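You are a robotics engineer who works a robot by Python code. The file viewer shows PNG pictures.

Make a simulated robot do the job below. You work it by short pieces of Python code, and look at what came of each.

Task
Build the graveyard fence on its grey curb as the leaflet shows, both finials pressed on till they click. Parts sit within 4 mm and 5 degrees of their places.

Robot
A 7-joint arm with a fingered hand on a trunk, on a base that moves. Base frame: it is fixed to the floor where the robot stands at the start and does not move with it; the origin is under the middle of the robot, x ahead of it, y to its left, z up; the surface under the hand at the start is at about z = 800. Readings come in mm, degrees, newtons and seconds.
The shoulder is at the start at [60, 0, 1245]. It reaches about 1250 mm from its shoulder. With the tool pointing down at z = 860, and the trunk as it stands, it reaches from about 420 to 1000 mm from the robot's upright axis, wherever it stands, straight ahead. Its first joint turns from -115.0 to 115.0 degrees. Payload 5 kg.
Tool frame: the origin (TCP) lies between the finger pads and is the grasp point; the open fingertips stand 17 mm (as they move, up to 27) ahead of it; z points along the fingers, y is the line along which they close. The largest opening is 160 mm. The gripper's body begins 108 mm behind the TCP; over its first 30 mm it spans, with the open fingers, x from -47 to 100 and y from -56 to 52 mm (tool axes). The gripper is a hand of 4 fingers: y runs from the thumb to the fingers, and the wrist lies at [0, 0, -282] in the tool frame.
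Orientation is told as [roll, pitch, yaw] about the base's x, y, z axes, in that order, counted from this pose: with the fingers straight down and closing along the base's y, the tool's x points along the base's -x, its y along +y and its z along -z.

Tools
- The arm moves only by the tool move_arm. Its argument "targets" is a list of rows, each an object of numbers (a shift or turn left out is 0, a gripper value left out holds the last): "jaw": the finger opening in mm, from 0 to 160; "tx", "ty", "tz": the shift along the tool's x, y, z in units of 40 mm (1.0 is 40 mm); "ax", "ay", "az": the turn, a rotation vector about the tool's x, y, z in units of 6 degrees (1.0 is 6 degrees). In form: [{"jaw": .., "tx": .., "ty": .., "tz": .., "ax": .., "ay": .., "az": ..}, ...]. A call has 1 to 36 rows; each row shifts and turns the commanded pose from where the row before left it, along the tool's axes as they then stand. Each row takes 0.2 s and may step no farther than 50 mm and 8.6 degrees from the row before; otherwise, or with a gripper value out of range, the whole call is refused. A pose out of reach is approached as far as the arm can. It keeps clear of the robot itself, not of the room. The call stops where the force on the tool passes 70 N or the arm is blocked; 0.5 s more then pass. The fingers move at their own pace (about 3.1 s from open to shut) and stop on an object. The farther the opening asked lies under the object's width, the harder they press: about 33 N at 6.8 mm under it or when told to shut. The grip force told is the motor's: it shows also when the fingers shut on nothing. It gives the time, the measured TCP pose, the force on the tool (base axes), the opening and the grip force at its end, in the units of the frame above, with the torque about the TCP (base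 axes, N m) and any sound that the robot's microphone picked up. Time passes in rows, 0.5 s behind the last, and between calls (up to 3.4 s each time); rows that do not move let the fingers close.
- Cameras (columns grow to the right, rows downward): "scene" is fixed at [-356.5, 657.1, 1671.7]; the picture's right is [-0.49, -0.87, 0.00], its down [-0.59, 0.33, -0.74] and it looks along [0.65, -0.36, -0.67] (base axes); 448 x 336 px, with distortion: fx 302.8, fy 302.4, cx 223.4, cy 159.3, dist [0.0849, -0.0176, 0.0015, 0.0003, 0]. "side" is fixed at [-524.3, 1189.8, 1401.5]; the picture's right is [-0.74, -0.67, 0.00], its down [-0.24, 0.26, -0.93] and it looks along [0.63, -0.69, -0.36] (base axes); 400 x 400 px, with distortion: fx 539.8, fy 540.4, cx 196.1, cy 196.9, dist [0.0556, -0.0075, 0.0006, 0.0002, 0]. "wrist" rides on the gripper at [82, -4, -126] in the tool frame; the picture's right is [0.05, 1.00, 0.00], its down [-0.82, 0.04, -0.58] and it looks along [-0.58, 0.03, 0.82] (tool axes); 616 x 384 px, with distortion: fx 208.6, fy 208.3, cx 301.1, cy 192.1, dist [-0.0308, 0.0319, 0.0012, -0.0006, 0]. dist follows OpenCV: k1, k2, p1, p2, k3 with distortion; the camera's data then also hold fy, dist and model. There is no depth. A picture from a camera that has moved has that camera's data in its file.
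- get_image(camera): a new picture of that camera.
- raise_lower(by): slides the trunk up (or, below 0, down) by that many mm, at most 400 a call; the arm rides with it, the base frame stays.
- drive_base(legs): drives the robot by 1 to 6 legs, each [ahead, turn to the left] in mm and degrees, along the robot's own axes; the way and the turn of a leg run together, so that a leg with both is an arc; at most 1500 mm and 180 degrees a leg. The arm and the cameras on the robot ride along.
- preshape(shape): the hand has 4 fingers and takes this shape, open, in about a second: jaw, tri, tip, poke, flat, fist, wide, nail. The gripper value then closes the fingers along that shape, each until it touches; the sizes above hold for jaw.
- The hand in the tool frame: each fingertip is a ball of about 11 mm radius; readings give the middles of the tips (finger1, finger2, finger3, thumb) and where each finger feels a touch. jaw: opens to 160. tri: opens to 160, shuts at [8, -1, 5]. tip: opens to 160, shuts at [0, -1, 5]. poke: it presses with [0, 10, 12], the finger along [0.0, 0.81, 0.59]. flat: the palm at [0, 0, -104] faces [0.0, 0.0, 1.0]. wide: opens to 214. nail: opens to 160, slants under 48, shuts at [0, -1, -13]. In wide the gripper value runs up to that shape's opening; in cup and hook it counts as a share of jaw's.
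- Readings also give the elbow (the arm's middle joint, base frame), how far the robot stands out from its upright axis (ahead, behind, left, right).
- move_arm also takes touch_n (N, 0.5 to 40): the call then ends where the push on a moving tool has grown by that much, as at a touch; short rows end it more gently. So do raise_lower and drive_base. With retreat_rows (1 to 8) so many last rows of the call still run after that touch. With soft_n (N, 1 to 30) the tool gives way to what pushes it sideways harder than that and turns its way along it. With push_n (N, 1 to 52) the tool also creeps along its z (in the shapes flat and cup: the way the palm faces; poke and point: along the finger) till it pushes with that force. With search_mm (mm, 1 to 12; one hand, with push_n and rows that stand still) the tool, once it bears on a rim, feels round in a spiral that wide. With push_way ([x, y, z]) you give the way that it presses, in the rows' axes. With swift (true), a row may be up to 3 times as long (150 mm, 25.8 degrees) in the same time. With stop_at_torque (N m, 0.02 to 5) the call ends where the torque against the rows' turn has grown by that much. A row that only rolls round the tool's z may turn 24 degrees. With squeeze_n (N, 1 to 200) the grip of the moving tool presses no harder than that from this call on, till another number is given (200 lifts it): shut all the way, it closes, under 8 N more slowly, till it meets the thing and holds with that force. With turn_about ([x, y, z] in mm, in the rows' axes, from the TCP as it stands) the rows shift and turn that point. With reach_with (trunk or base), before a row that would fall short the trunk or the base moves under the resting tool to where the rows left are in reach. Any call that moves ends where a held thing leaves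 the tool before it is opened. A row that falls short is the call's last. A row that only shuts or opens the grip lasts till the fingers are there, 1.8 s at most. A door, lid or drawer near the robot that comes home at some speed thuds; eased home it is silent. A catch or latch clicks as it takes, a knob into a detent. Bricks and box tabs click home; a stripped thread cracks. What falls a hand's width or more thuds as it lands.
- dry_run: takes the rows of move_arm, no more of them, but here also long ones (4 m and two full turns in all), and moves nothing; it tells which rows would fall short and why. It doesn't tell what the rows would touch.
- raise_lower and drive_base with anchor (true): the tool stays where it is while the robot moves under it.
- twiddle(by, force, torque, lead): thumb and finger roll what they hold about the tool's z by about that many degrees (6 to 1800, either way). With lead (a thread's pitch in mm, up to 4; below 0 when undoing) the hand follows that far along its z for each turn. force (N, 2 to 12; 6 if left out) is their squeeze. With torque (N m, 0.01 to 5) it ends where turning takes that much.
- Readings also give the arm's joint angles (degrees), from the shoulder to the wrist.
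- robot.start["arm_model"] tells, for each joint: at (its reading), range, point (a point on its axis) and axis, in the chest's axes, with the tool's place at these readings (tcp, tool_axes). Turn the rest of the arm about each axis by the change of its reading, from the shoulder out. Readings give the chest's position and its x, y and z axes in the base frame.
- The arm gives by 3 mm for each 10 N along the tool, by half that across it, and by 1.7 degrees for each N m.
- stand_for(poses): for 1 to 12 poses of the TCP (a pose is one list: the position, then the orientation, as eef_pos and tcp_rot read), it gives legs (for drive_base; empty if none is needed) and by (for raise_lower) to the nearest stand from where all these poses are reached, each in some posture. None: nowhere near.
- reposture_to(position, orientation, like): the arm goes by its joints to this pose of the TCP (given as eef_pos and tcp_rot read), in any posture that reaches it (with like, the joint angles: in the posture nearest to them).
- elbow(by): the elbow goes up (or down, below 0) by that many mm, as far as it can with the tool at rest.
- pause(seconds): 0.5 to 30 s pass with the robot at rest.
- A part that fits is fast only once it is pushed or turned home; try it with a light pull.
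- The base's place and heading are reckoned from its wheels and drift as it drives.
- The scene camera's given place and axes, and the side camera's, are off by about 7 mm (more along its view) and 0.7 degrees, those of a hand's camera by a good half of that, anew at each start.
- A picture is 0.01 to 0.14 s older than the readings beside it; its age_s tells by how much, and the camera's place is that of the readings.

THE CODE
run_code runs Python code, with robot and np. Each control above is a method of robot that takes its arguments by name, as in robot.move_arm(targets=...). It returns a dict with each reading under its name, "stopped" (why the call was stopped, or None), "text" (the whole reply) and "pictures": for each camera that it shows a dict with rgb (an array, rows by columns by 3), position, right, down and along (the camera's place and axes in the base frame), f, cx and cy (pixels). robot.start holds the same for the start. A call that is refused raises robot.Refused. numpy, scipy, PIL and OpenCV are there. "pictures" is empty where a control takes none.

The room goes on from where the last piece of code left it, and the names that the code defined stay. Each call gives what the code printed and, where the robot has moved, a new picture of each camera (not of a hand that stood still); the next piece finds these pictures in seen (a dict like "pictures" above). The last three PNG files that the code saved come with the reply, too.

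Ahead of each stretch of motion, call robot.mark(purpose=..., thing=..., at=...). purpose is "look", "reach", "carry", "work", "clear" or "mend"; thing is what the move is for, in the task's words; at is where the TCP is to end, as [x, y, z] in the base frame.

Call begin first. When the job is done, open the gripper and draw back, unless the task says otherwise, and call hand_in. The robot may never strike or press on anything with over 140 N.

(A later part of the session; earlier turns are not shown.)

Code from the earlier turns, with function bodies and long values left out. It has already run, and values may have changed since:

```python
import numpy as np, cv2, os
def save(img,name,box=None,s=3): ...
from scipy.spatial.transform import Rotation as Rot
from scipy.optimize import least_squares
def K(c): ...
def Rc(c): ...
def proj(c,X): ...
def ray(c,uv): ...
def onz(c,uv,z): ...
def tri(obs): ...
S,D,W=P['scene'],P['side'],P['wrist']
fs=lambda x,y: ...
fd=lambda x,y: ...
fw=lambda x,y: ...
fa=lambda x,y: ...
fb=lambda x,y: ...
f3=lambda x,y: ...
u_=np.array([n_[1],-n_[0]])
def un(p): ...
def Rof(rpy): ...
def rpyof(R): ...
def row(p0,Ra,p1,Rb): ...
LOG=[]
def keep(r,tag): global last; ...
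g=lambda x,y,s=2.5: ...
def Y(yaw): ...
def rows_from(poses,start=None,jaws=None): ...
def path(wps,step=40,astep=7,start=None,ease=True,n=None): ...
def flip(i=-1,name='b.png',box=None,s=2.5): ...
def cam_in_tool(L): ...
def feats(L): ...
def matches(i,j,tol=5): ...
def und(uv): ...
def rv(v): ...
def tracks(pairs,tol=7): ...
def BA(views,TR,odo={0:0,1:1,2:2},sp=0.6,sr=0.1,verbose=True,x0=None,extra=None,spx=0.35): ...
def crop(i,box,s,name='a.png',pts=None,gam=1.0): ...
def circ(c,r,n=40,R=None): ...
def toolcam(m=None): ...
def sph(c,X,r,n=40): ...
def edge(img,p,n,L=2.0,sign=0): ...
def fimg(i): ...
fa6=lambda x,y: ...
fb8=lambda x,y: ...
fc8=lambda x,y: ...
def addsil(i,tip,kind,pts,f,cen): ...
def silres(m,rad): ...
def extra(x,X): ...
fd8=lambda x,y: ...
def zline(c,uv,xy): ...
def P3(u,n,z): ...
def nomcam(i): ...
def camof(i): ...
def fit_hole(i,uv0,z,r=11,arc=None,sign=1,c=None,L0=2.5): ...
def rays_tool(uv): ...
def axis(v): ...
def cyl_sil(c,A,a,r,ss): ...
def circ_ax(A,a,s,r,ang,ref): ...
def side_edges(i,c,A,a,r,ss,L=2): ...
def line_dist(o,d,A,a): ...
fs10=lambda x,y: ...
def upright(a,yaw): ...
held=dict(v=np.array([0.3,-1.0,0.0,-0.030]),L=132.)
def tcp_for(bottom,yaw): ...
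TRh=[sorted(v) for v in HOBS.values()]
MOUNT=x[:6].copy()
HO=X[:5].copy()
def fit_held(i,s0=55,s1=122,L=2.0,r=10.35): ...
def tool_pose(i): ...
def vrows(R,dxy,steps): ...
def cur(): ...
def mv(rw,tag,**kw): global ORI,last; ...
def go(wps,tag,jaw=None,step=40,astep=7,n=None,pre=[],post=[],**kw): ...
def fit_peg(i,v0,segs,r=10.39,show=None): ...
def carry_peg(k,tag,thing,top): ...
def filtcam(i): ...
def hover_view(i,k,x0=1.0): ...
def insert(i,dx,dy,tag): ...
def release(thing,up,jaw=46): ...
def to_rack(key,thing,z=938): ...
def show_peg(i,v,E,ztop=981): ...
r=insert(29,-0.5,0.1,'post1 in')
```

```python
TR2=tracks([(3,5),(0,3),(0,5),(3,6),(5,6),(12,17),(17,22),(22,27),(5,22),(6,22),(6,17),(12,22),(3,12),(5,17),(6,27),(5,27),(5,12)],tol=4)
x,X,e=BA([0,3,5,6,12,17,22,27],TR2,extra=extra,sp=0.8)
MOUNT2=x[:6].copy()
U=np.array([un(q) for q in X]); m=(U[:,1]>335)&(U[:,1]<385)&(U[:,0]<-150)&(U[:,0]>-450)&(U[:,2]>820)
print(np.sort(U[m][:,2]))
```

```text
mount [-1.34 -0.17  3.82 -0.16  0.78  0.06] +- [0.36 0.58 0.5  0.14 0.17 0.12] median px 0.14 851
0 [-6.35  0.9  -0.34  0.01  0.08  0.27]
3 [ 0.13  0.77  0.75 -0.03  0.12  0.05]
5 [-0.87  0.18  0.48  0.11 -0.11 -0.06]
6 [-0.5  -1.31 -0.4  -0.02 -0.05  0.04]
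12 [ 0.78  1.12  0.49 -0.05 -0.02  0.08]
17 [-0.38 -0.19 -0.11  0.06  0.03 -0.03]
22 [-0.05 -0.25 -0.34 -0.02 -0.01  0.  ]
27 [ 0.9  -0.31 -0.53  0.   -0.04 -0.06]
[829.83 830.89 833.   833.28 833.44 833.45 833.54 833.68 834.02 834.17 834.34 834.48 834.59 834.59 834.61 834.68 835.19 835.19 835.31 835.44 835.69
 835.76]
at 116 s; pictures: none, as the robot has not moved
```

```python
MOUNT=(MOUNT+MOUNT2)/2
ZR=834.5
f12=lambda x,y:(290+(x+.5)/4.5-.5,20+(y+.5)/4.5-.5)
C12=LOG[12]['c']
RH=[]
for a in [(254,271),(621,291),(1005,302)]:
    uv,X_,r_,sd=fit_hole(12,f12(*a),ZR,r=12.5,sign=0,L0=1.5); RH.append(X_); print(X_,un(X_),r_,sd)
for a in [(72,160),(62,361),(600,186),(600,386),(1100,196),(1100,403),(1450,180),(1450,396)]: print(un(onz(C12,f12(*a),ZR)))
# lower rim of a hole -> thickness
for th in (12,14,16,18):
    print(th,proj(C12,RH[1]+[0,0,-th]+np.r_[-u_*12.7,0])[0], f12(640,285))
crop(12,(290,20,616,130),4.5,'a.png',[proj(C12,circ(h,12.7)) for h in RH]+[np.vstack([proj(C12,circ(h-[0,0,16],12.7)) for h in RH])],0.6)
crop(22,(450,90,550,160),10,'b.png',None,0.7)
crop(27,(330,105,410,185),10,'c.png',None,0.7)
```

```text
[235.76 336.06 834.5 ] [-198.7   359.22  834.5 ] 11.601789621181355 0.31091010882442016
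[200.52 408.26 834.5 ] [-279.04  359.19  834.5 ] 11.63143250225505 0.368587929788761
[165.44 480.35 834.5 ] [-359.21  359.27  834.5 ] 11.740368702097706 0.3401691909613415
[-158.43  339.52  834.5 ]
[-158.18  378.02  834.5 ]
[-266.82  339.61  834.5 ]
[-281.6   377.66  834.5 ]
[-364.47  340.5   834.5 ]
[-392.69  378.28  834.5 ]
[-420.56  341.01  834.5 ]
[-456.32  378.16  834.5 ]
12 [434.19  84.07] (431.83333333333337, 82.94444444444444)
14 [433.19  83.79] (431.83333333333337, 82.94444444444444)
16 [432.2   83.52] (431.83333333333337, 82.94444444444444)
18 [431.23  83.25] (431.83333333333337, 82.94444444444444)
at 116 s; pictures: a.png, b.png, c.png
```

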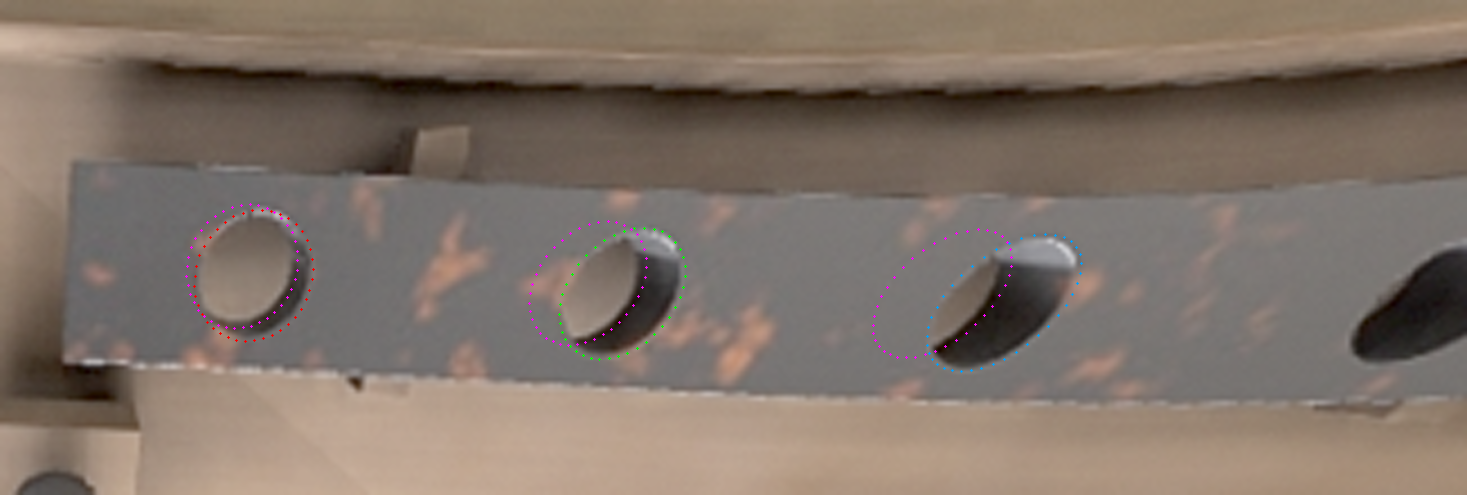

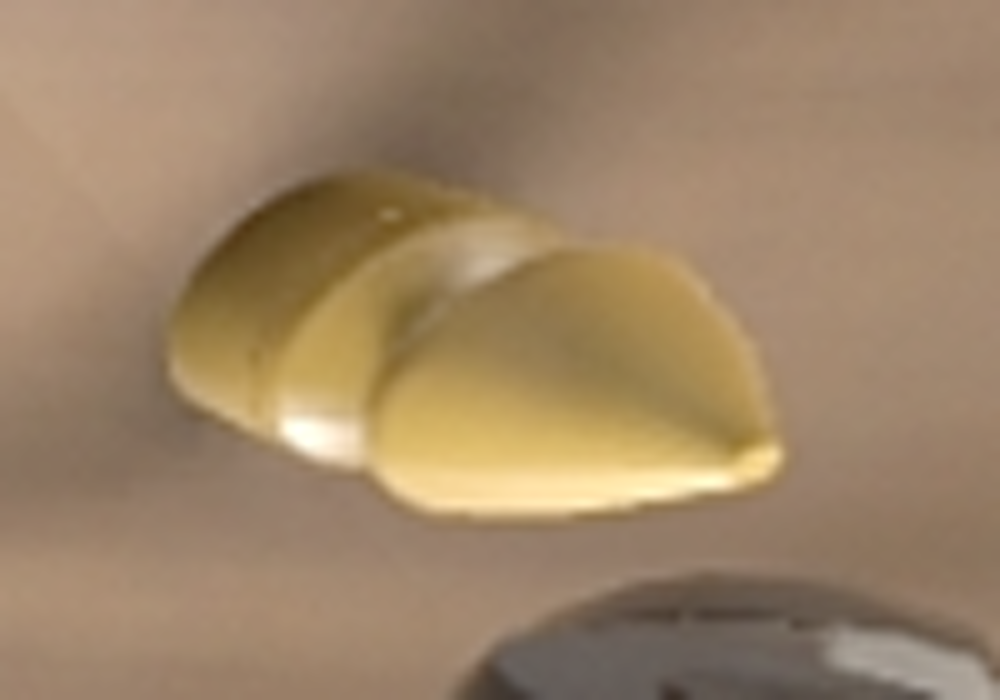

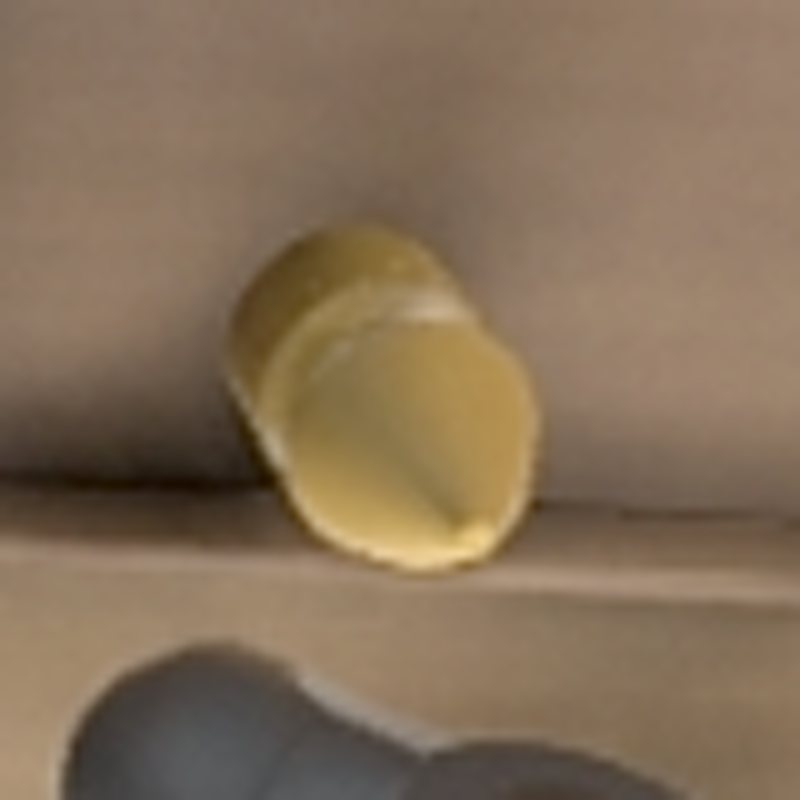

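```python
# tray wall: outer corner seen from the hand and from both fixed cameras
fq=lambda x,y:(200+(x+.5)/4-.5,(y+.5)/4-.5)
for z in (812,816,820): print(z,'outer',un(onz(C12,fq(218,88),z)),'inner top',un(onz(C12,fq(240,110),z)),'wall inner top mid',un(onz(C12,f12(900,72),z)))
print('floor foot of wall',un(onz(C12,fq(246,124),806)),un(onz(C12,f12(900,97),806)))
fc=lambda x,y:(120+(x+.5)/8-.5,230+(y+.5)/8-.5)
print('wall height',zline(D,fc(347,1052),[38,660])-zline(D,fc(347,1115),[38,660]))
r=release('second post',112)
r=robot.preshape(shape='jaw'); last=r; print(r['fingertips'])
flip(len(LOG)-1,'a.png',None,2)
```

```text
812 outer [-109.13  316.12  812.  ] inner top [-113.95  319.88  812.  ] wall inner top mid [-330.84  319.94  812.  ]
816 outer [-109.89  316.39  816.  ] inner top [-114.63  320.09  816.  ] wall inner top mid [-328.05  320.15  816.  ]
820 outer [-110.65  316.67  820.  ] inner top [-115.32  320.31  820.  ] wall inner top mid [-325.26  320.36  820.  ]
floor foot of wall [-114.17  322.16  806.  ] [-337.62  323.67  806.  ]
wall height 16.206132511089663
31 let go t: 118.6 | eef_pos: [721.1, -259.5, 1058.2] | tcp_rot: [1.6, -0.2, -62.8] | contact_force: [0.2, -0.3, -0.2] | wrist_torque: [-0.01, 0.01, 0.0] | gripper_width: 46.6 | grip_force: 0.2 | fingertips: [[29.6, 125.6, -14.9], [-0.5, 32.8, 6.3], [-30.0, 121.1, -12.4], [-0.5, -36.5, 2.9]] | joint angles: [18.0, 25.0, -4.9, 117.4, 4.7, 36.4, -39.3]
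   err [-0.9  0.3 -0.3] rows 6
[[30.3, 92.1, 6.3], [-0.3, 87.7, 8.3], [-29.2, 91.2, 4.7], [-0.3, -88.7, 4.5]]
at 120 s; pictures: scene, wrist, side, a.png
```

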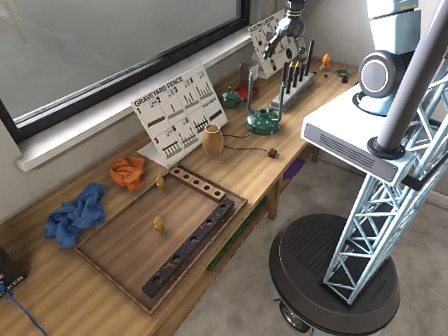

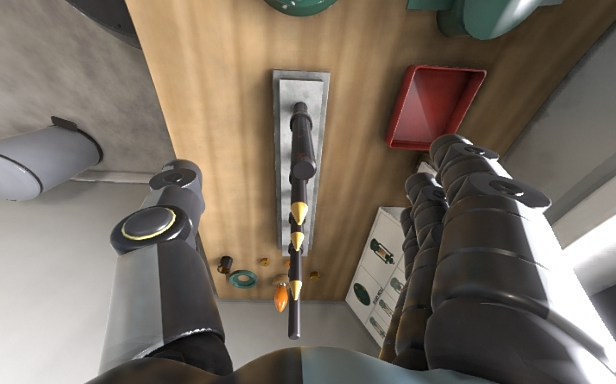

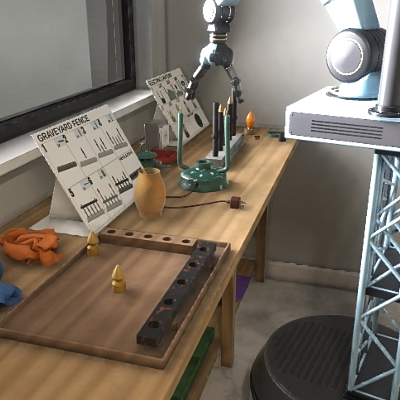

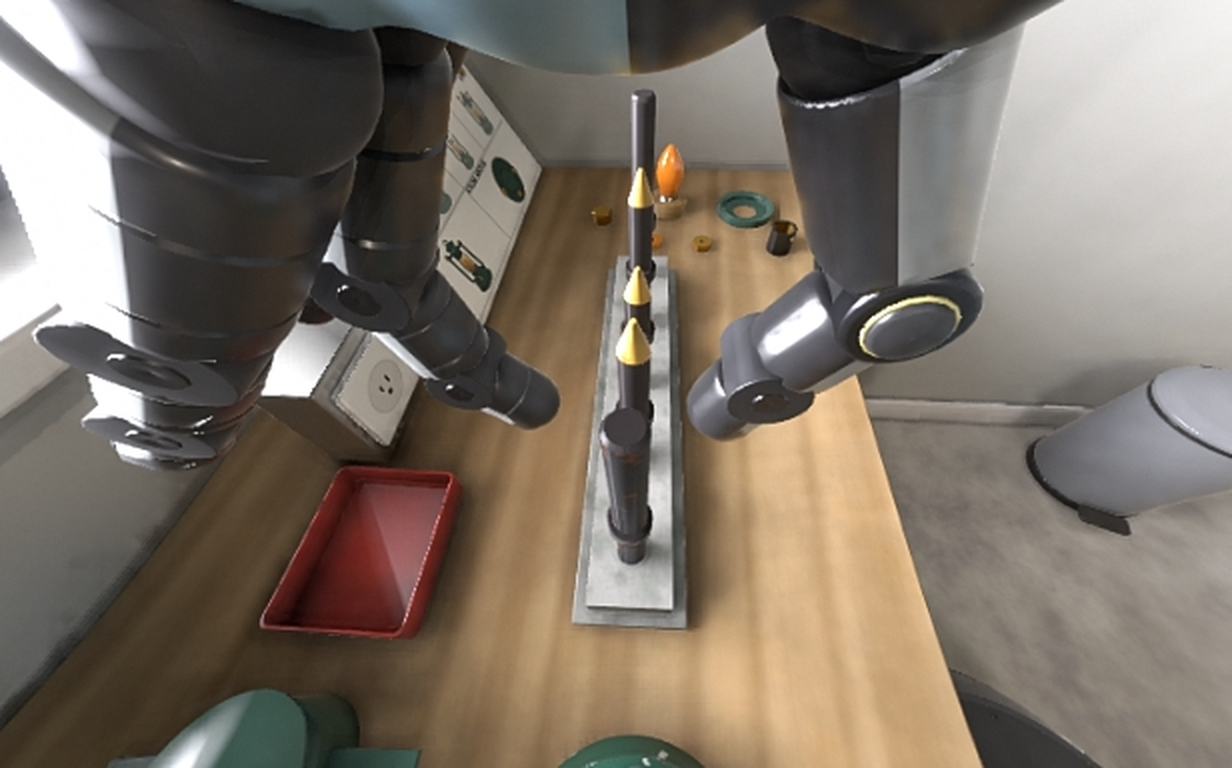

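```python
RC=P3(-359.2,359.3,826.5)
Rr=Rof([2.5,0,-64])
def rail_tcp(c,R): return c-R@np.array([0,-1.3,4.8])
tg=rail_tcp(P3(-359.2,359.3,829.8),Rr); print(tg,un(tg))
p,R=cur(); u0,n0,z0=un(p); ut,nt,zt=un(tg)
wps=[(P3(u0-80,n0-3,1105),R),(P3(340,520,1125),R),(P3(60,470,1075),Rr),(P3(-250,385,965),Rr),(P3(ut,nt,zt+45),Rr)]
print(robot.dry_run(targets=rows_from(path(wps,42)+[(tg,Rr)]))['text'])
robot.mark(purpose='reach',thing='rail',at=tg.tolist())
r=go(wps,'over rail',jaw=50,step=42)
flip()
```

```text
[166.45 480.83 834.65] [-359.2   360.39  834.65]
every row is in reach
fingertips at the last pose, as now bent (base frame): [[239.0, 549.0, 832.0], [248.0, 520.0, 830.0], [265.0, 495.0, 832.0], [89.0, 443.0, 825.0]]
32 over rail t: 125.3 | eef_pos: [168.2, 480.7, 878.7] | tcp_rot: [2.3, -0.3, -63.9] | contact_force: [-0.4, 0.5, 0.2] | wrist_torque: [-0.01, 0.01, 0.01] | gripper_width: 50.2 | grip_force: 0.0 | fingertips: [[30.6, 34.5, 6.3], [-0.3, 35.7, 5.7], [-30.2, 35.4, 5.9], [0.0, -36.5, 4.8]] | joint angles: [-71.8, 48.4, 4.9, 103.0, -12.7, 28.4, 74.3]
   err [ 1.75 -0.13 -0.95] rows 26
at 125 s; pictures: scene, wrist, side, b.png
```

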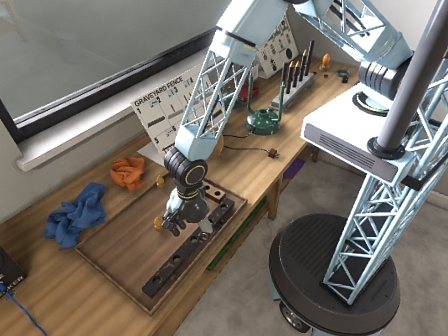

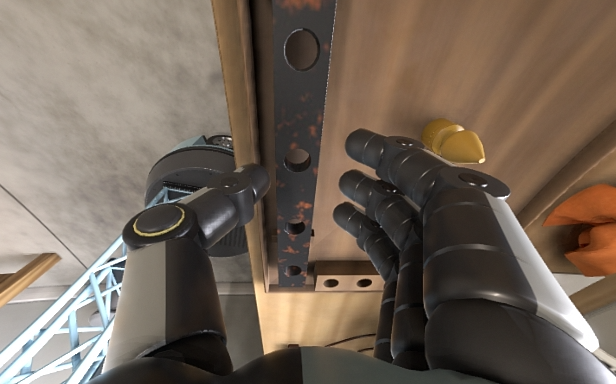

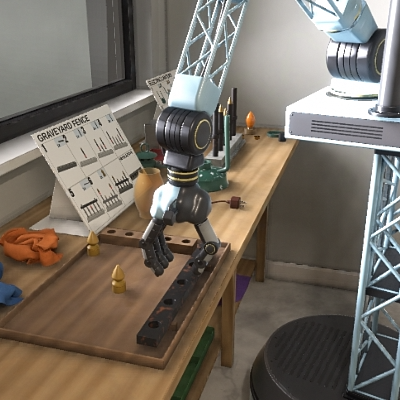

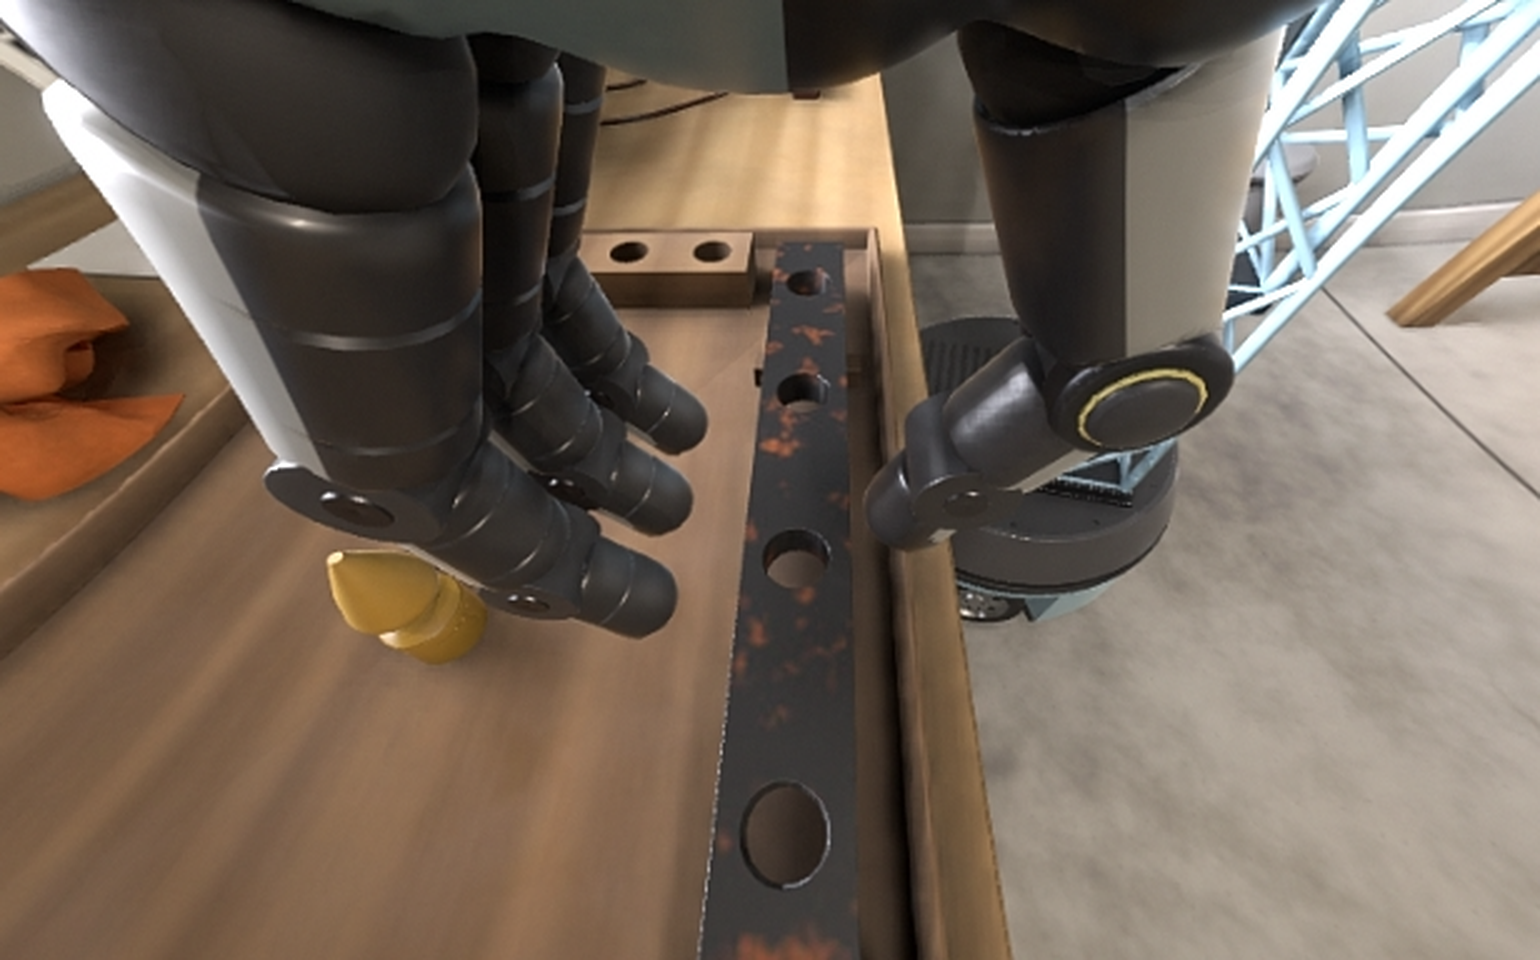

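```python
def rail_pts(holes,edges):
    """model points (rail frame: x along, z down, origin at the top of the middle hole) with outward normals"""
    Pn=[];Nn=[];kind=[]
    for hx in holes:
        for t in np.linspace(0,2*np.pi,32,endpoint=False):
            Pn.append([hx,0,0]);Nn.append([np.cos(t),np.sin(t),0]);kind.append(0)
    for sg,xs in edges:
        for xx in xs: Pn.append([xx,0,0]);Nn.append([0,sg,0]);kind.append(1)
    return np.array(Pn,float),np.array(Nn,float),np.array(kind)
def fit_rail(i,v0,holes,edges,prior,Ls=(3,1.5,1.0)):
    tc=toolcam(); im=fimg(i); Pn,Nn,kind=rail_pts(holes,edges); v=np.array(list(v0)+[11.7,19.0],float); v00=v.copy()
    def pts(v,off=0): return (Pn+Nn*(np.where(kind==0,v[6],v[7])+off)[:,None])@rv(v[3:6]).T+v[:3]
    Tn=np.c_[-Nn[:,1],Nn[:,0],0*Nn[:,0]]
    for L in Ls:
        uv=proj(tc,pts(v)); tg=proj(tc,pts(v)+0.3*Tn@rv(v[3:6]).T)-uv; n=np.c_[tg[:,1],-tg[:,0]]; n/=np.linalg.norm(n,axis=1)[:,None]
        ok=(uv[:,1]>3)&(uv[:,1]<340)
        EE=[edge(im,a,b,L) for a,b in zip(uv,n)]; E=np.array([q[0] for q in EE]); gm=np.array([q[1] for q in EE]); w=np.clip(gm/15,0,1)*ok
        s=least_squares(lambda q:np.r_[((proj(tc,pts(q))-E)*n).sum(1)*w/0.3,(q-v00)/np.r_[prior,.3,.3]],v,loss='cauchy',f_scale=1)
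        v=s.x
    sd=np.sqrt(np.diag(np.linalg.inv(s.jac.T@s.jac)))
    print('rail in tool',v,'\n +-',sd); return v,E[w>.5],proj(tc,pts(v))
def rail_guess(i,top,yaw):
    p,R=LOG[i]['p'],LOG[i]['Rf']; return np.r_[R.T@(top-p),np.degrees(Rot.from_matrix(R.T@Y(yaw)).as_rotvec())]
v0=rail_guess(32,P3(-359.2,359.3,834.5),-64); print(v0)
v,E,M=fit_rail(32,v0,[80,0,-80,-160],[(1,np.arange(-190,100,6)),(-1,np.r_[np.arange(-190,-60,6),np.arange(20,100,6)])],[3,3,3,.2,.2,1])
crop(32,(240,0,360,300),4.5,'a.png',[E,M],0.6)
p,R=LOG[32]['p'],LOG[32]['Rf']; print('rail top',un(p+R@v[:3]),'yaw',rpyof(R@rv(v[3:6])))
C32=filtcam(32)
print('tray corner',tri([(C12,fq(218,88)),(C32,g(877,229))]))
```

```text
[ 0.92 -4.51 44.05  2.48  0.04  0.03]
rail in tool [-0.99 -5.73 42.1   2.51 -0.02  0.46 11.54 18.68] 
 +- [0.09 0.05 0.26 0.2  0.11 0.03 0.05 0.06]
rail top [-357.29  358.    836.39] yaw [ -0.03  -0.05 -64.43]
tray corner (array([235.07, 237.2 , 816.88]), [array([-0. , -1.7]), array([ 0.7, -0. ])])
at 125 s; pictures: a.png
```

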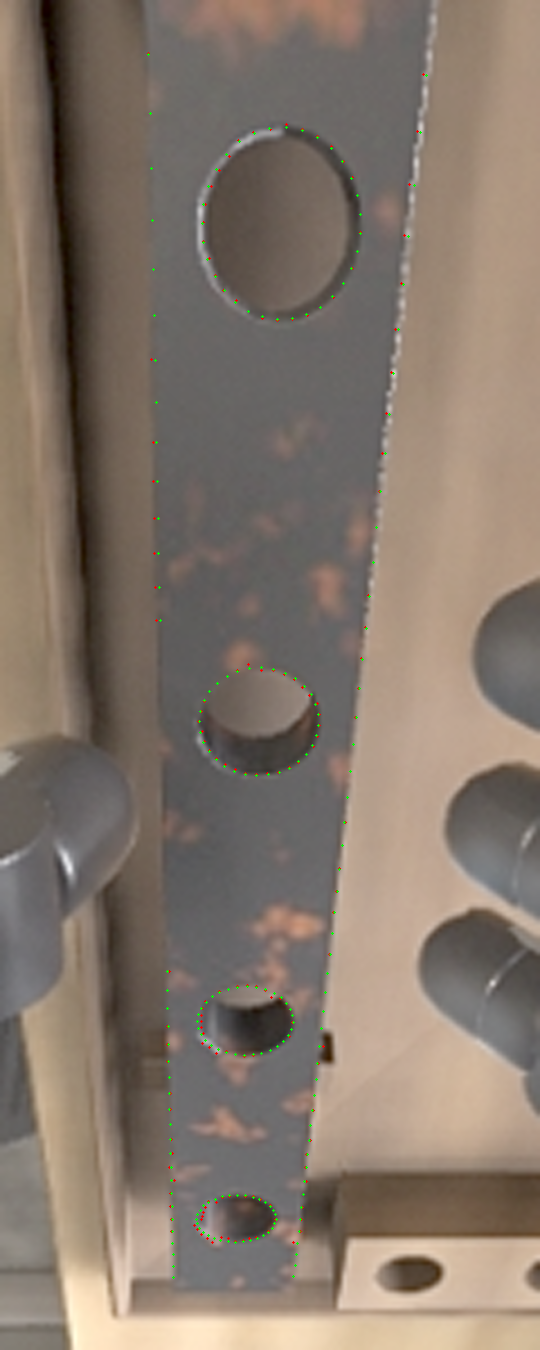

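```python
p,R=LOG[32]['p'],LOG[32]['Rf']
Rrail=R@rv(v[3:6]); c=p+R@v[:3]-[0,0,5.3]
Rg=Rof([2.5,0,rpyof(Rrail)[2]]); tg=c-Rg@np.array([0,-1.3,5.2]); print(tg)
poses=[(tg+[0,0,z],Rg) for z in (32,16,5,0)]
r=mv(rows_from(poses,(p,R))+[dict(tx=0.0),dict(jaw=0)],'grip rail',squeeze_n=25)
i=len(LOG)-1
v,E,M=fit_rail(i,[0,-1.3,0,2.5,0,0],[80,0,-80],[(1,np.r_[np.arange(-190,-60,6),np.arange(45,95,4)]),(-1,np.r_[np.arange(-190,-60,6),np.arange(20,95,4)])],[3,3,3,.4,.4,1])
crop(i,(240,0,360,330),4,'a.png',[E,M],0.6)
```

```text
[166.1  478.53 836.34]
33 grip rail t: 128.0 | eef_pos: [165.0, 478.4, 839.5] | tcp_rot: [2.0, 0.1, -64.4] | contact_force: [-4.1, -0.5, 8.3] | mean force: [-2.3, -0.93, 9.39] | wrist_torque: [-0.21, 0.37, -0.02] | gripper_width: 36.1 | grip_force: 24.7 | fingertips: [[29.4, 21.0, 5.4], [-0.4, 20.5, 6.8], [-30.9, 21.8, 5.8], [0.1, -35.7, 3.2]] | touch: [[30.2, 12.1, 5.5], [0.5, 13.2, 4.8], [-29.8, 12.7, 6.3], [0.4, -32.7, 10.8]] | joint angles: [-72.3, 52.1, 4.3, 102.4, -12.5, 25.1, 74.9]
rail in tool [-0.22 -2.54 -1.69  2.51  2.14  0.89 11.3  19.56] 
 +- [0.09 0.09 0.3  0.39 0.19 0.05 0.08 0.11]
at 128 s; pictures: scene, wrist, side, a.png
```

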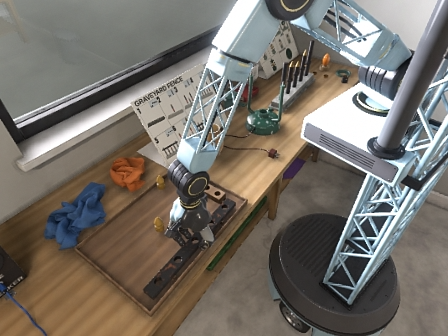

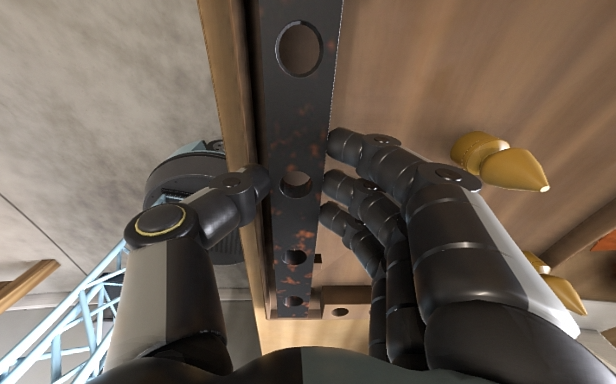

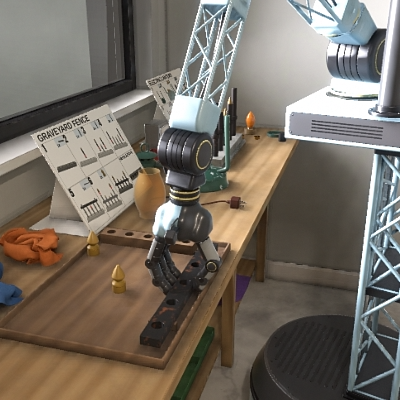

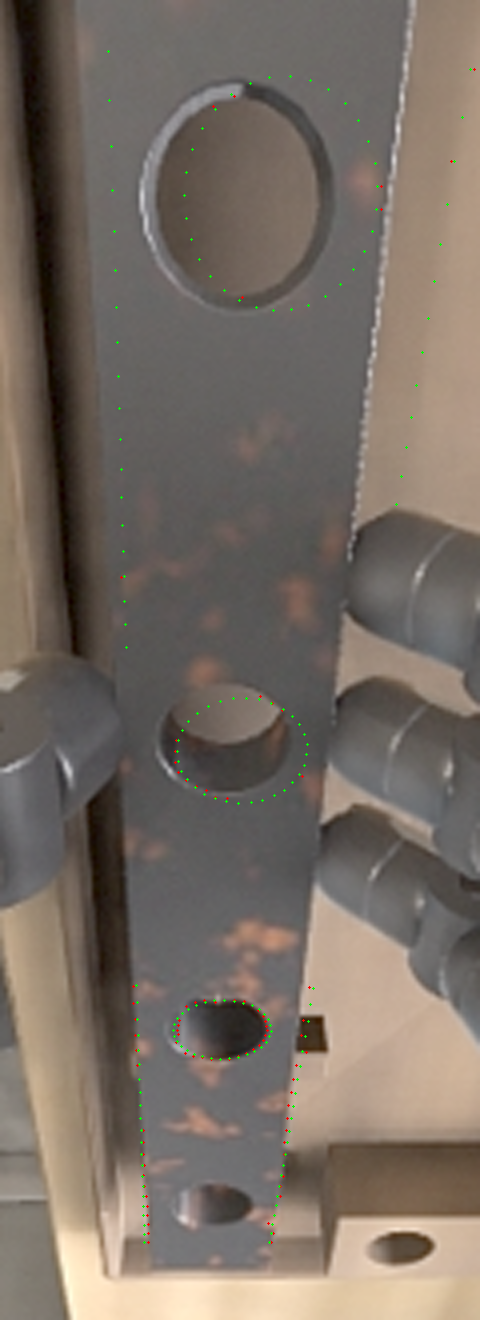

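```python
EDG=[(1,np.r_[np.arange(-190,-60,6),np.arange(45,95,4)]),(-1,np.r_[np.arange(-190,-60,6),np.arange(20,95,4)])]
v,E,M=fit_rail(33,[0,-7,3,2.2,0,0],[80,0,-80,-160],EDG,[3,3,3,.4,.4,1],Ls=(4,2,1.5,1))
crop(33,(240,0,360,330),4,'a.png',[E,M],0.6)
p,R=LOG[33]['p'],LOG[33]['R']; print('rail top',un(p+R@v[:3]),'rpy',rpyof(R@rv(v[3:6])))
crop(33,(200,140,320,230),9,'b.png',None,0.6)
crop(seen['side']['rgb'],(130,240,235,375),8,'c.png',None,0.7)
```

```text
rail in tool [-0.81 -5.75  2.6   2.93 -0.42 -0.39 11.65 18.76] 
 +- [0.07 0.05 0.18 0.8  0.08 0.02 0.04 0.05]
rail top [-356.89  352.35  836.7 ] rpy [ -0.93  -0.32 -64.01]
at 128 s; pictures: a.png, b.png, c.png
```

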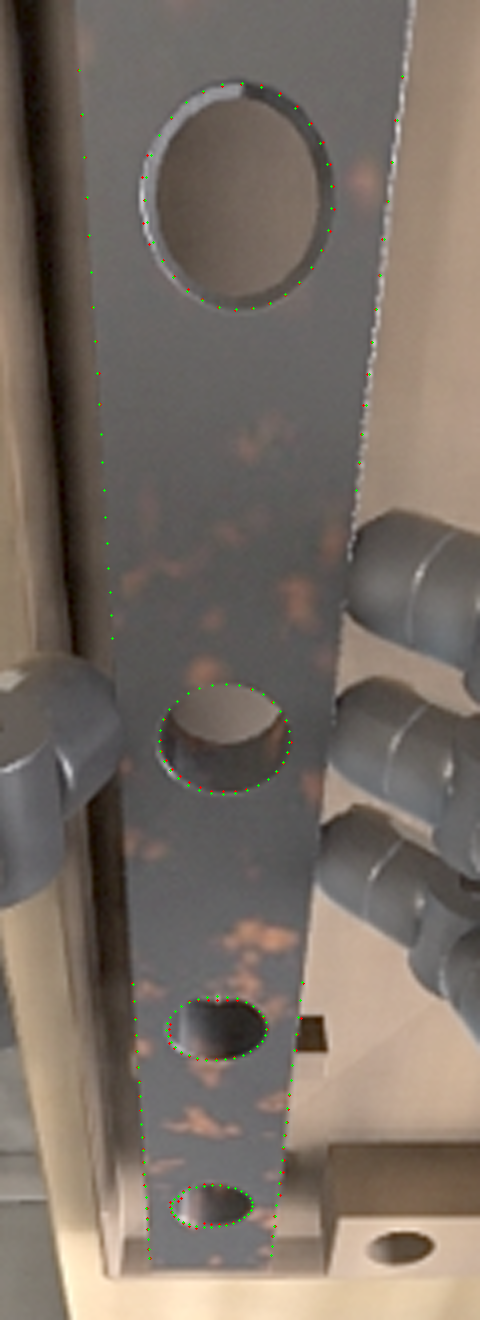

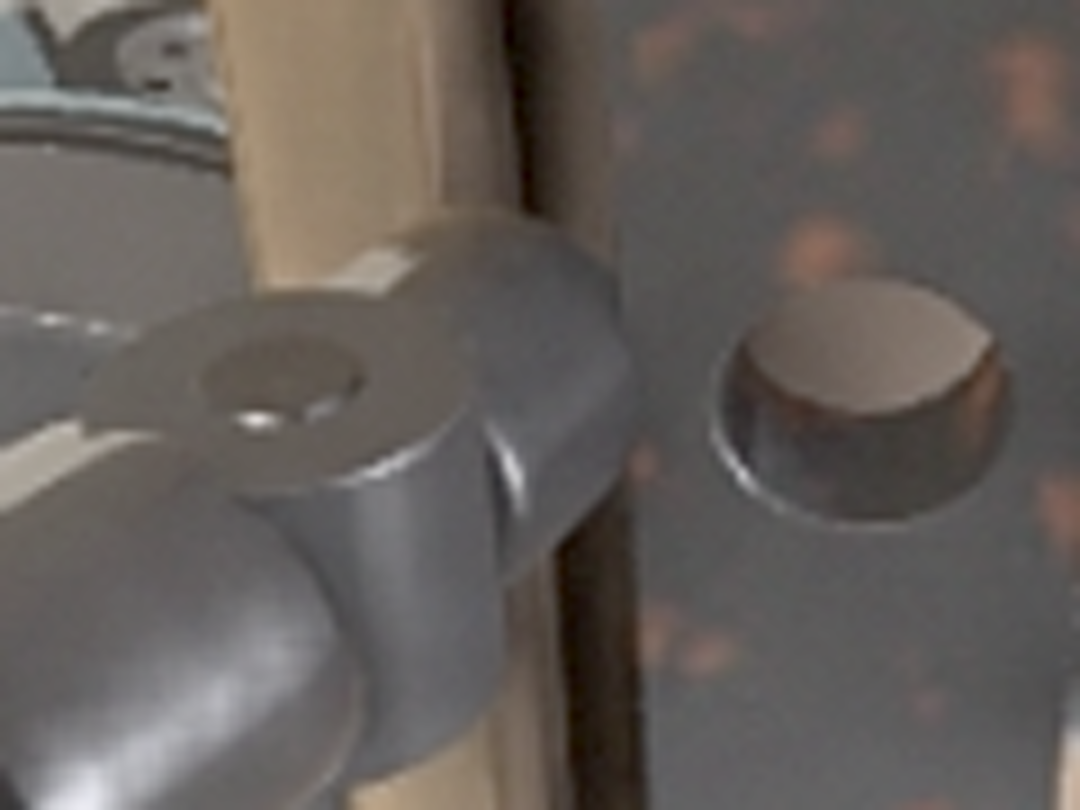

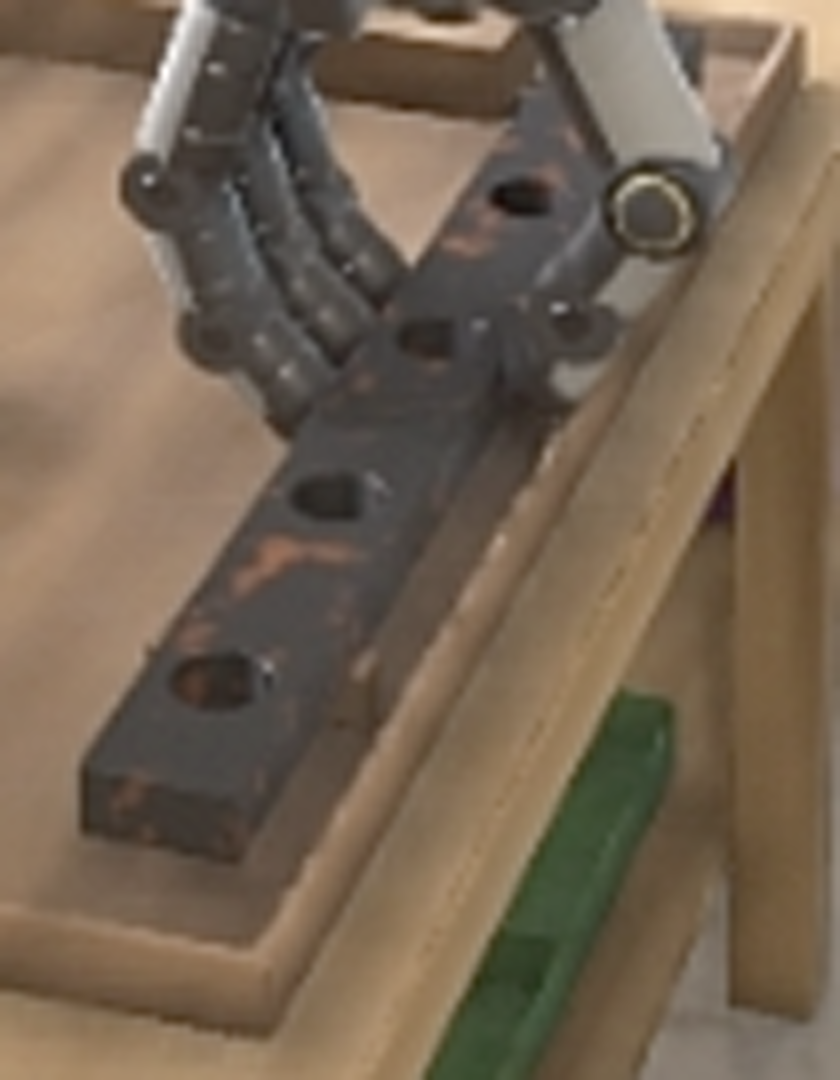

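```python
robot.mark(purpose='carry',thing='rail',at=[795,-400,937])
p,R=cur()
r=mv(rows_from([(p+[0,0,z],R) for z in (4,10,18,26,32)]),'rail lifted')
i=len(LOG)-1
v,E,M=fit_rail(i,[-0.8,-4.5,2.6,2.5,0,0],[80,0,-80,-160],EDG,[3,3,3,1,1,1],Ls=(5,3,1.5,1))
crop(i,(240,0,360,330),4,'a.png',[E,M],0.6)
```

```text
34 rail lifted t: 129.4 | eef_pos: [168.5, 480.8, 868.1] | tcp_rot: [2.9, 0.1, -64.4] | contact_force: [0.1, 0.4, -0.7] | wrist_torque: [-0.01, -0.01, 0.0] | gripper_width: 34.5 | grip_force: 24.9 | fingertips: [[29.4, 21.0, 5.4], [-0.4, 20.5, 6.8], [-30.9, 21.8, 5.8], [0.6, -34.6, 2.8]] | touch: [[29.9, 12.9, 6.2], [-0.1, 13.6, 5.2], [-30.6, 14.2, 4.6], [-0.4, -24.9, 4.0]] | joint angles: [-72.9, 49.3, 3.9, 103.2, -12.3, 26.8, 74.9]
rail in tool [-0.86 -5.19  2.26  3.77 -0.19 -0.24 11.68 18.86] 
 +- [0.08 0.04 0.16 0.63 0.07 0.02 0.04 0.04]
at 129 s; pictures: scene, wrist, side, a.png
```

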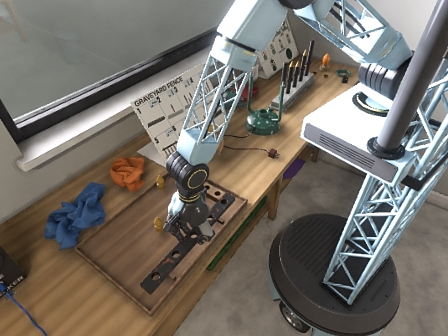

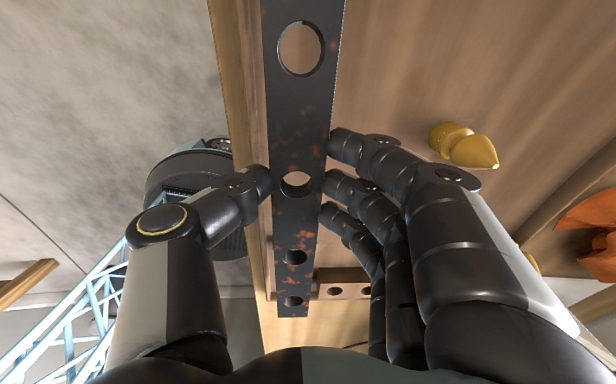

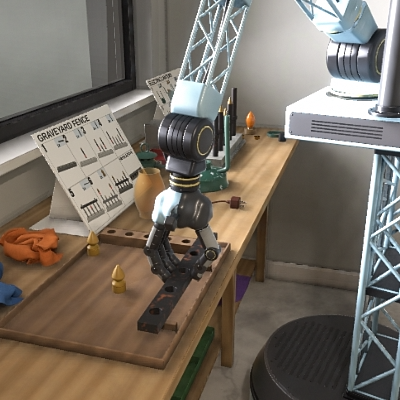

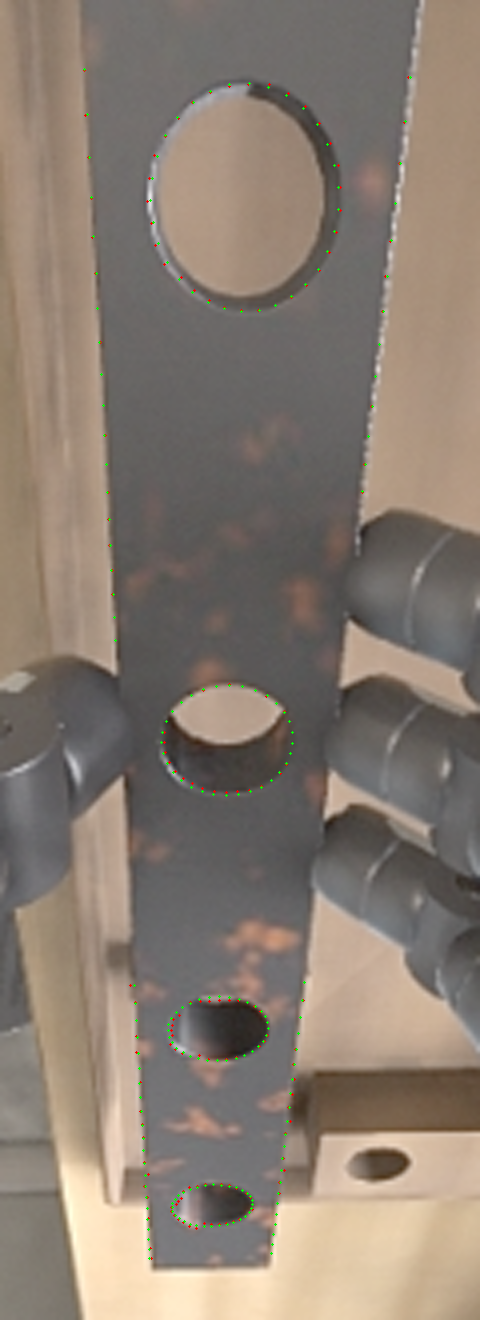

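```python
def rail_roll(i,v):
    tc=toolcam(); im=fimg(i); Rv=rv(v[3:6]); out=[]
    for dz in (0,16):
        c0=v[:3]+Rv@[80,0,dz]; X=c0.copy(); r=11.6
        for L in (1.5,1.0):
            pp=proj(tc,circ(X,r,48,Rv)); cen=proj(tc,X)[0]
            E=[edge(im,q,q-cen,L)[0] for q in pp]; o,d=rays_tool(E); nz=Rv[:,2]
            Q=((o+d*(((c0-o)@nz)/(d@nz))[:,None])-c0)@Rv
            s=least_squares(lambda w:np.linalg.norm(Q[:,:2]-w[:2],axis=1)-w[2],[0,0,r],loss='cauchy',f_scale=.1)
            X=c0+Rv@[s.x[0],s.x[1],0]; r=s.x[2]
        out.append(s.x)
    d=out[1]-out[0]; print(out,'roll',v[3]-np.degrees(d[1]/16),'pitch',v[4]+np.degrees(d[0]/16))
rail_roll(34,v)
VR=v.copy()
cv_=[8,9,10,11,14,15,16,19,20,21,24,25,26,29,30,31]
for i in cv_: LOG[i]['R']=LOG[i].get('Rf',LOG[i]['R'])
prs=[(8,9),(9,10),(10,11),(8,11),(11,16),(14,15),(15,16),(9,14),(19,20),(20,21),(21,11),(19,9),(24,25),(25,26),(26,16),(24,14),(29,30),(30,31),(31,21),(29,19),(8,31),(8,21),(2,8),(1,31),(1,8),(2,16),(2,11)]
TR3=tracks(prs,tol=9); print(len(TR3))
x,X,e=BA([1,2]+cv_,TRh*3+TR3,extra=extra,sp=0.8,sr=0.08)
print(X[:5],np.linalg.norm(np.diff(X[:5],axis=0),axis=1))
HO3=X[:5].copy(); MOUNT3=x[:6].copy()
```

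```text
[array([ 0.16,  0.32, 11.72]), array([ 0.14,  0.38, 11.53])] roll 3.5561200033950184 pitch -0.26473354302826785
903
mount [-1.69 -1.16  3.82 -0.25  0.49  0.13] +- [0.3  0.49 0.48 0.11 0.15 0.11] median px 0.29 918
1 [ 1.03 13.9   0.31 -0.02 -0.1   1.44]
2 [ 6.48 17.25  0.62 -0.14  0.22  1.47]
8 [0.92 0.04 0.86 0.06 0.04 0.02]
9 [ 0.39  0.38 -0.16 -0.01  0.07 -0.08]
10 [-0.1   0.96 -0.5  -0.15 -0.09 -0.03]
11 [-0.39  0.32  1.06  0.17  0.13 -0.05]
14 [ 0.31 -1.29 -0.06 -0.05 -0.02  0.01]
15 [ 0.25 -0.59  0.03  0.14 -0.15  0.05]
16 [ 0.69  0.67  1.04  0.05 -0.16 -0.08]
19 [ 0.12  0.2   0.2  -0.09  0.11  0.05]
20 [ 0.33 -0.29 -1.21  0.04 -0.1   0.05]
21 [-0.88 -0.24 -1.39 -0.09  0.06  0.02]
24 [-1.37  0.15 -0.03  0.08  0.13 -0.03]
25 [ 0.06 -0.66 -0.83  0.08 -0.03  0.02]
26 [-1.37  0.7  -0.44 -0.01  0.01 -0.06]
29 [-0.49 -0.03  0.21 -0.   -0.07  0.04]
30 [ 0.9   0.03  0.04  0.01 -0.    0.05]
31 [ 0.58 -0.44  0.25 -0.04 -0.07  0.09]
[[ 721.66 -258.64  838.13]
 [ 758.54 -329.5   838.22]
 [ 795.52 -400.56  838.37]
 [ 832.7  -471.63  837.91]
 [ 869.77 -542.96  837.85]] [79.89 80.1  80.21 80.39]
at 129 s; pictures: none, as the robot has not moved
```

```python
MOUNT=(MOUNT+MOUNT3)/2
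tops=[1035,1015,984,1015,1035]
def ov(i,box,s,name):
    c=LOG[i]['c']
    crop(i,box,s,name,[np.vstack([proj(c,circ([*HO3[k][:2],tops[k]],8.4 if k in(0,4) else 2.2,24)) for k in range(5)]),np.vstack([proj(c,circ([*HO3[k][:2],tops[k]-(4 if k in(0,4) else 29)],10.4,24)) for k in range(5)])],0.6)
ov(31,(270,140,330,345),7,'a.png')
ov(26,(270,10,335,200),7,'b.png')
print(HO3, np.degrees(np.arctan2(*(HO3[4]-HO3[0])[1::-1])))
```

```text
[[ 721.66 -258.64  838.13]
 [ 758.54 -329.5   838.22]
 [ 795.52 -400.56  838.37]
 [ 832.7  -471.63  837.91]
 [ 869.77 -542.96  837.85]] -62.48342817756509
at 129 s; pictures: a.png, b.png
```

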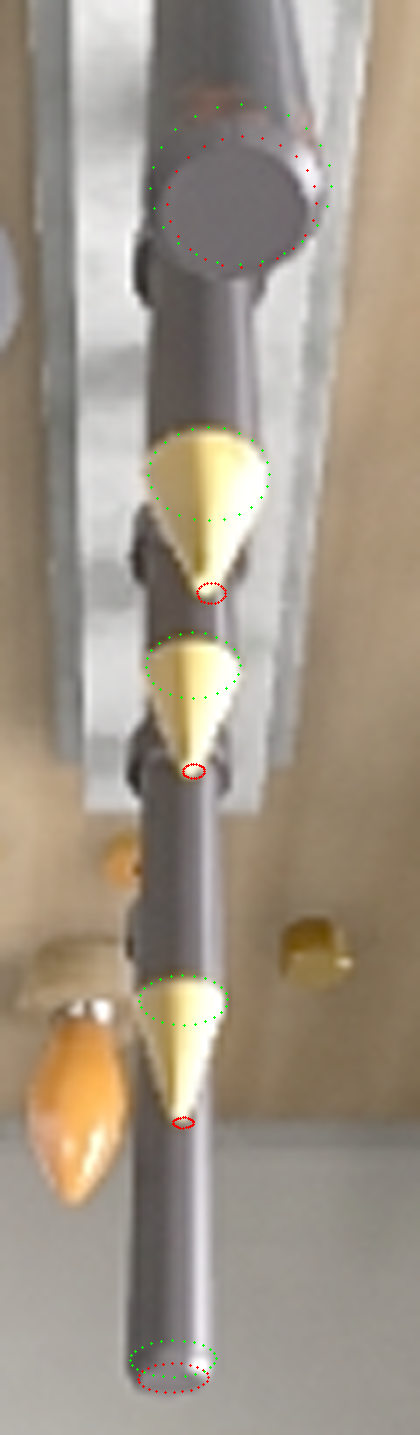

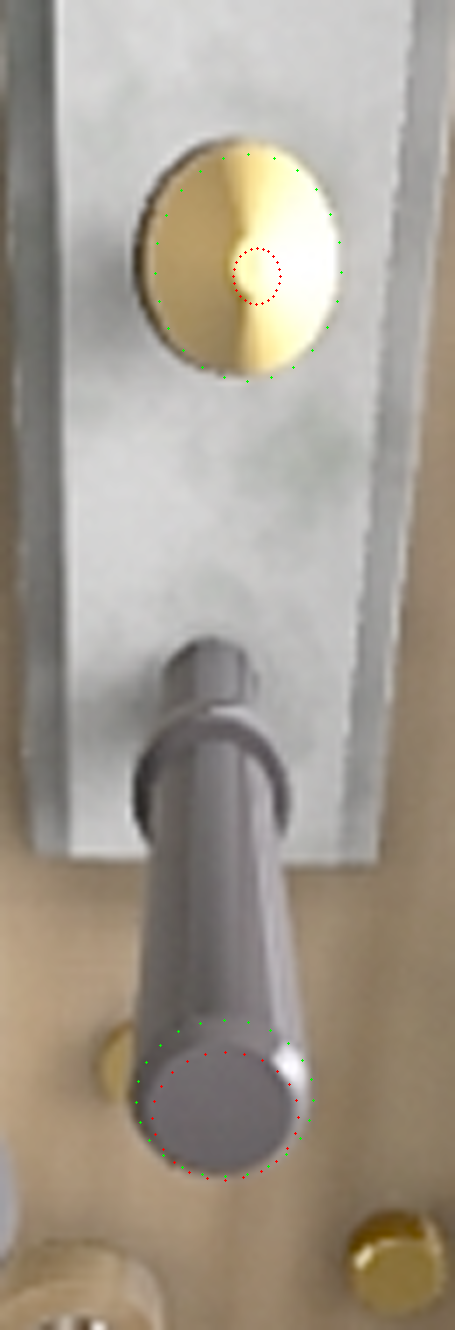

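```python
VR[3]=3.5; VR[4]=-0.22
FC=np.array([795.1,-400.8]); FYAW=-62.5
def rail_pose(zb,c=FC,yaw=FYAW):
    R=Y(yaw)@rv(VR[3:6]).T; return np.array([c[0],c[1],zb+16])-R@VR[:3],R
pt,Rt=rail_pose(1048); ut,nt,zt=un(pt); print(pt,rpyof(Rt))
p,R=cur(); u0,n0,z0=un(p)
wps=[(P3(u0+25,n0+12,955),R),(P3(-150,430,1070),Rt),(P3(100,495,1118),Rt),(P3(400,530,1122),Rt),(P3(630,nt,1108),Rt),(P3(ut,nt,zt+14),Rt),(pt,Rt)]
print(robot.dry_run(targets=rows_from(path(wps,38)))['text'])
robot.mark(purpose='carry',thing='rail',at=[float(pt[0]),float(pt[1]),937])
r=go(wps,'rail hover',step=38)
i=len(LOG)-1
v,E,M=fit_rail(i,VR[:6],[80,0,-80,-160],EDG,[3,3,3,1,1,1],Ls=(3,1.5,1)); rail_roll(i,v)
crop(i,(240,0,360,330),4,'a.png',[E,M],0.6)
```

```text
[ 799.19 -397.74 1066.57] [  3.5    0.23 -62.73]
every row is in reach
fingertips at the last pose, as now bent (base frame): [[802.0, -363.0, 1064.0], [815.0, -390.0, 1064.0], [830.0, -416.0, 1064.0], [766.0, -415.0, 1064.0]]
35 rail hover t: 136.7 | eef_pos: [795.6, -399.1, 1069.3] | tcp_rot: [3.3, 0.2, -62.8] | contact_force: [-0.3, -0.1, -1.5] | wrist_torque: [0.0, -0.05, -0.01] | gripper_width: 34.2 | grip_force: 25.0 | fingertips: [[29.4, 21.0, 5.4], [-0.4, 20.5, 6.8], [-30.9, 21.8, 5.8], [0.6, -34.6, 2.8]] | touch: [[29.9, 12.7, 6.4], [0.4, 13.5, 5.7], [-29.3, 13.4, 4.8], [0.1, -23.6, 4.0]] | joint angles: [26.2, 33.1, -10.1, 101.6, 11.7, 44.3, -55.9]
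   err [-3.59 -1.36  2.73] rows 34
rail in tool [-0.81 -5.09  1.77  3.41  0.14 -0.33 11.94 18.6 ] 
 +- [0.06 0.04 0.14 0.47 0.06 0.02 0.04 0.06]
[array([-0.01,  0.06, 12.01]), array([ 0.04,  0.21, 11.47])] roll 2.8744273801136933 pitch 0.32802107710696476
at 137 s; pictures: scene, wrist, side, a.png
```

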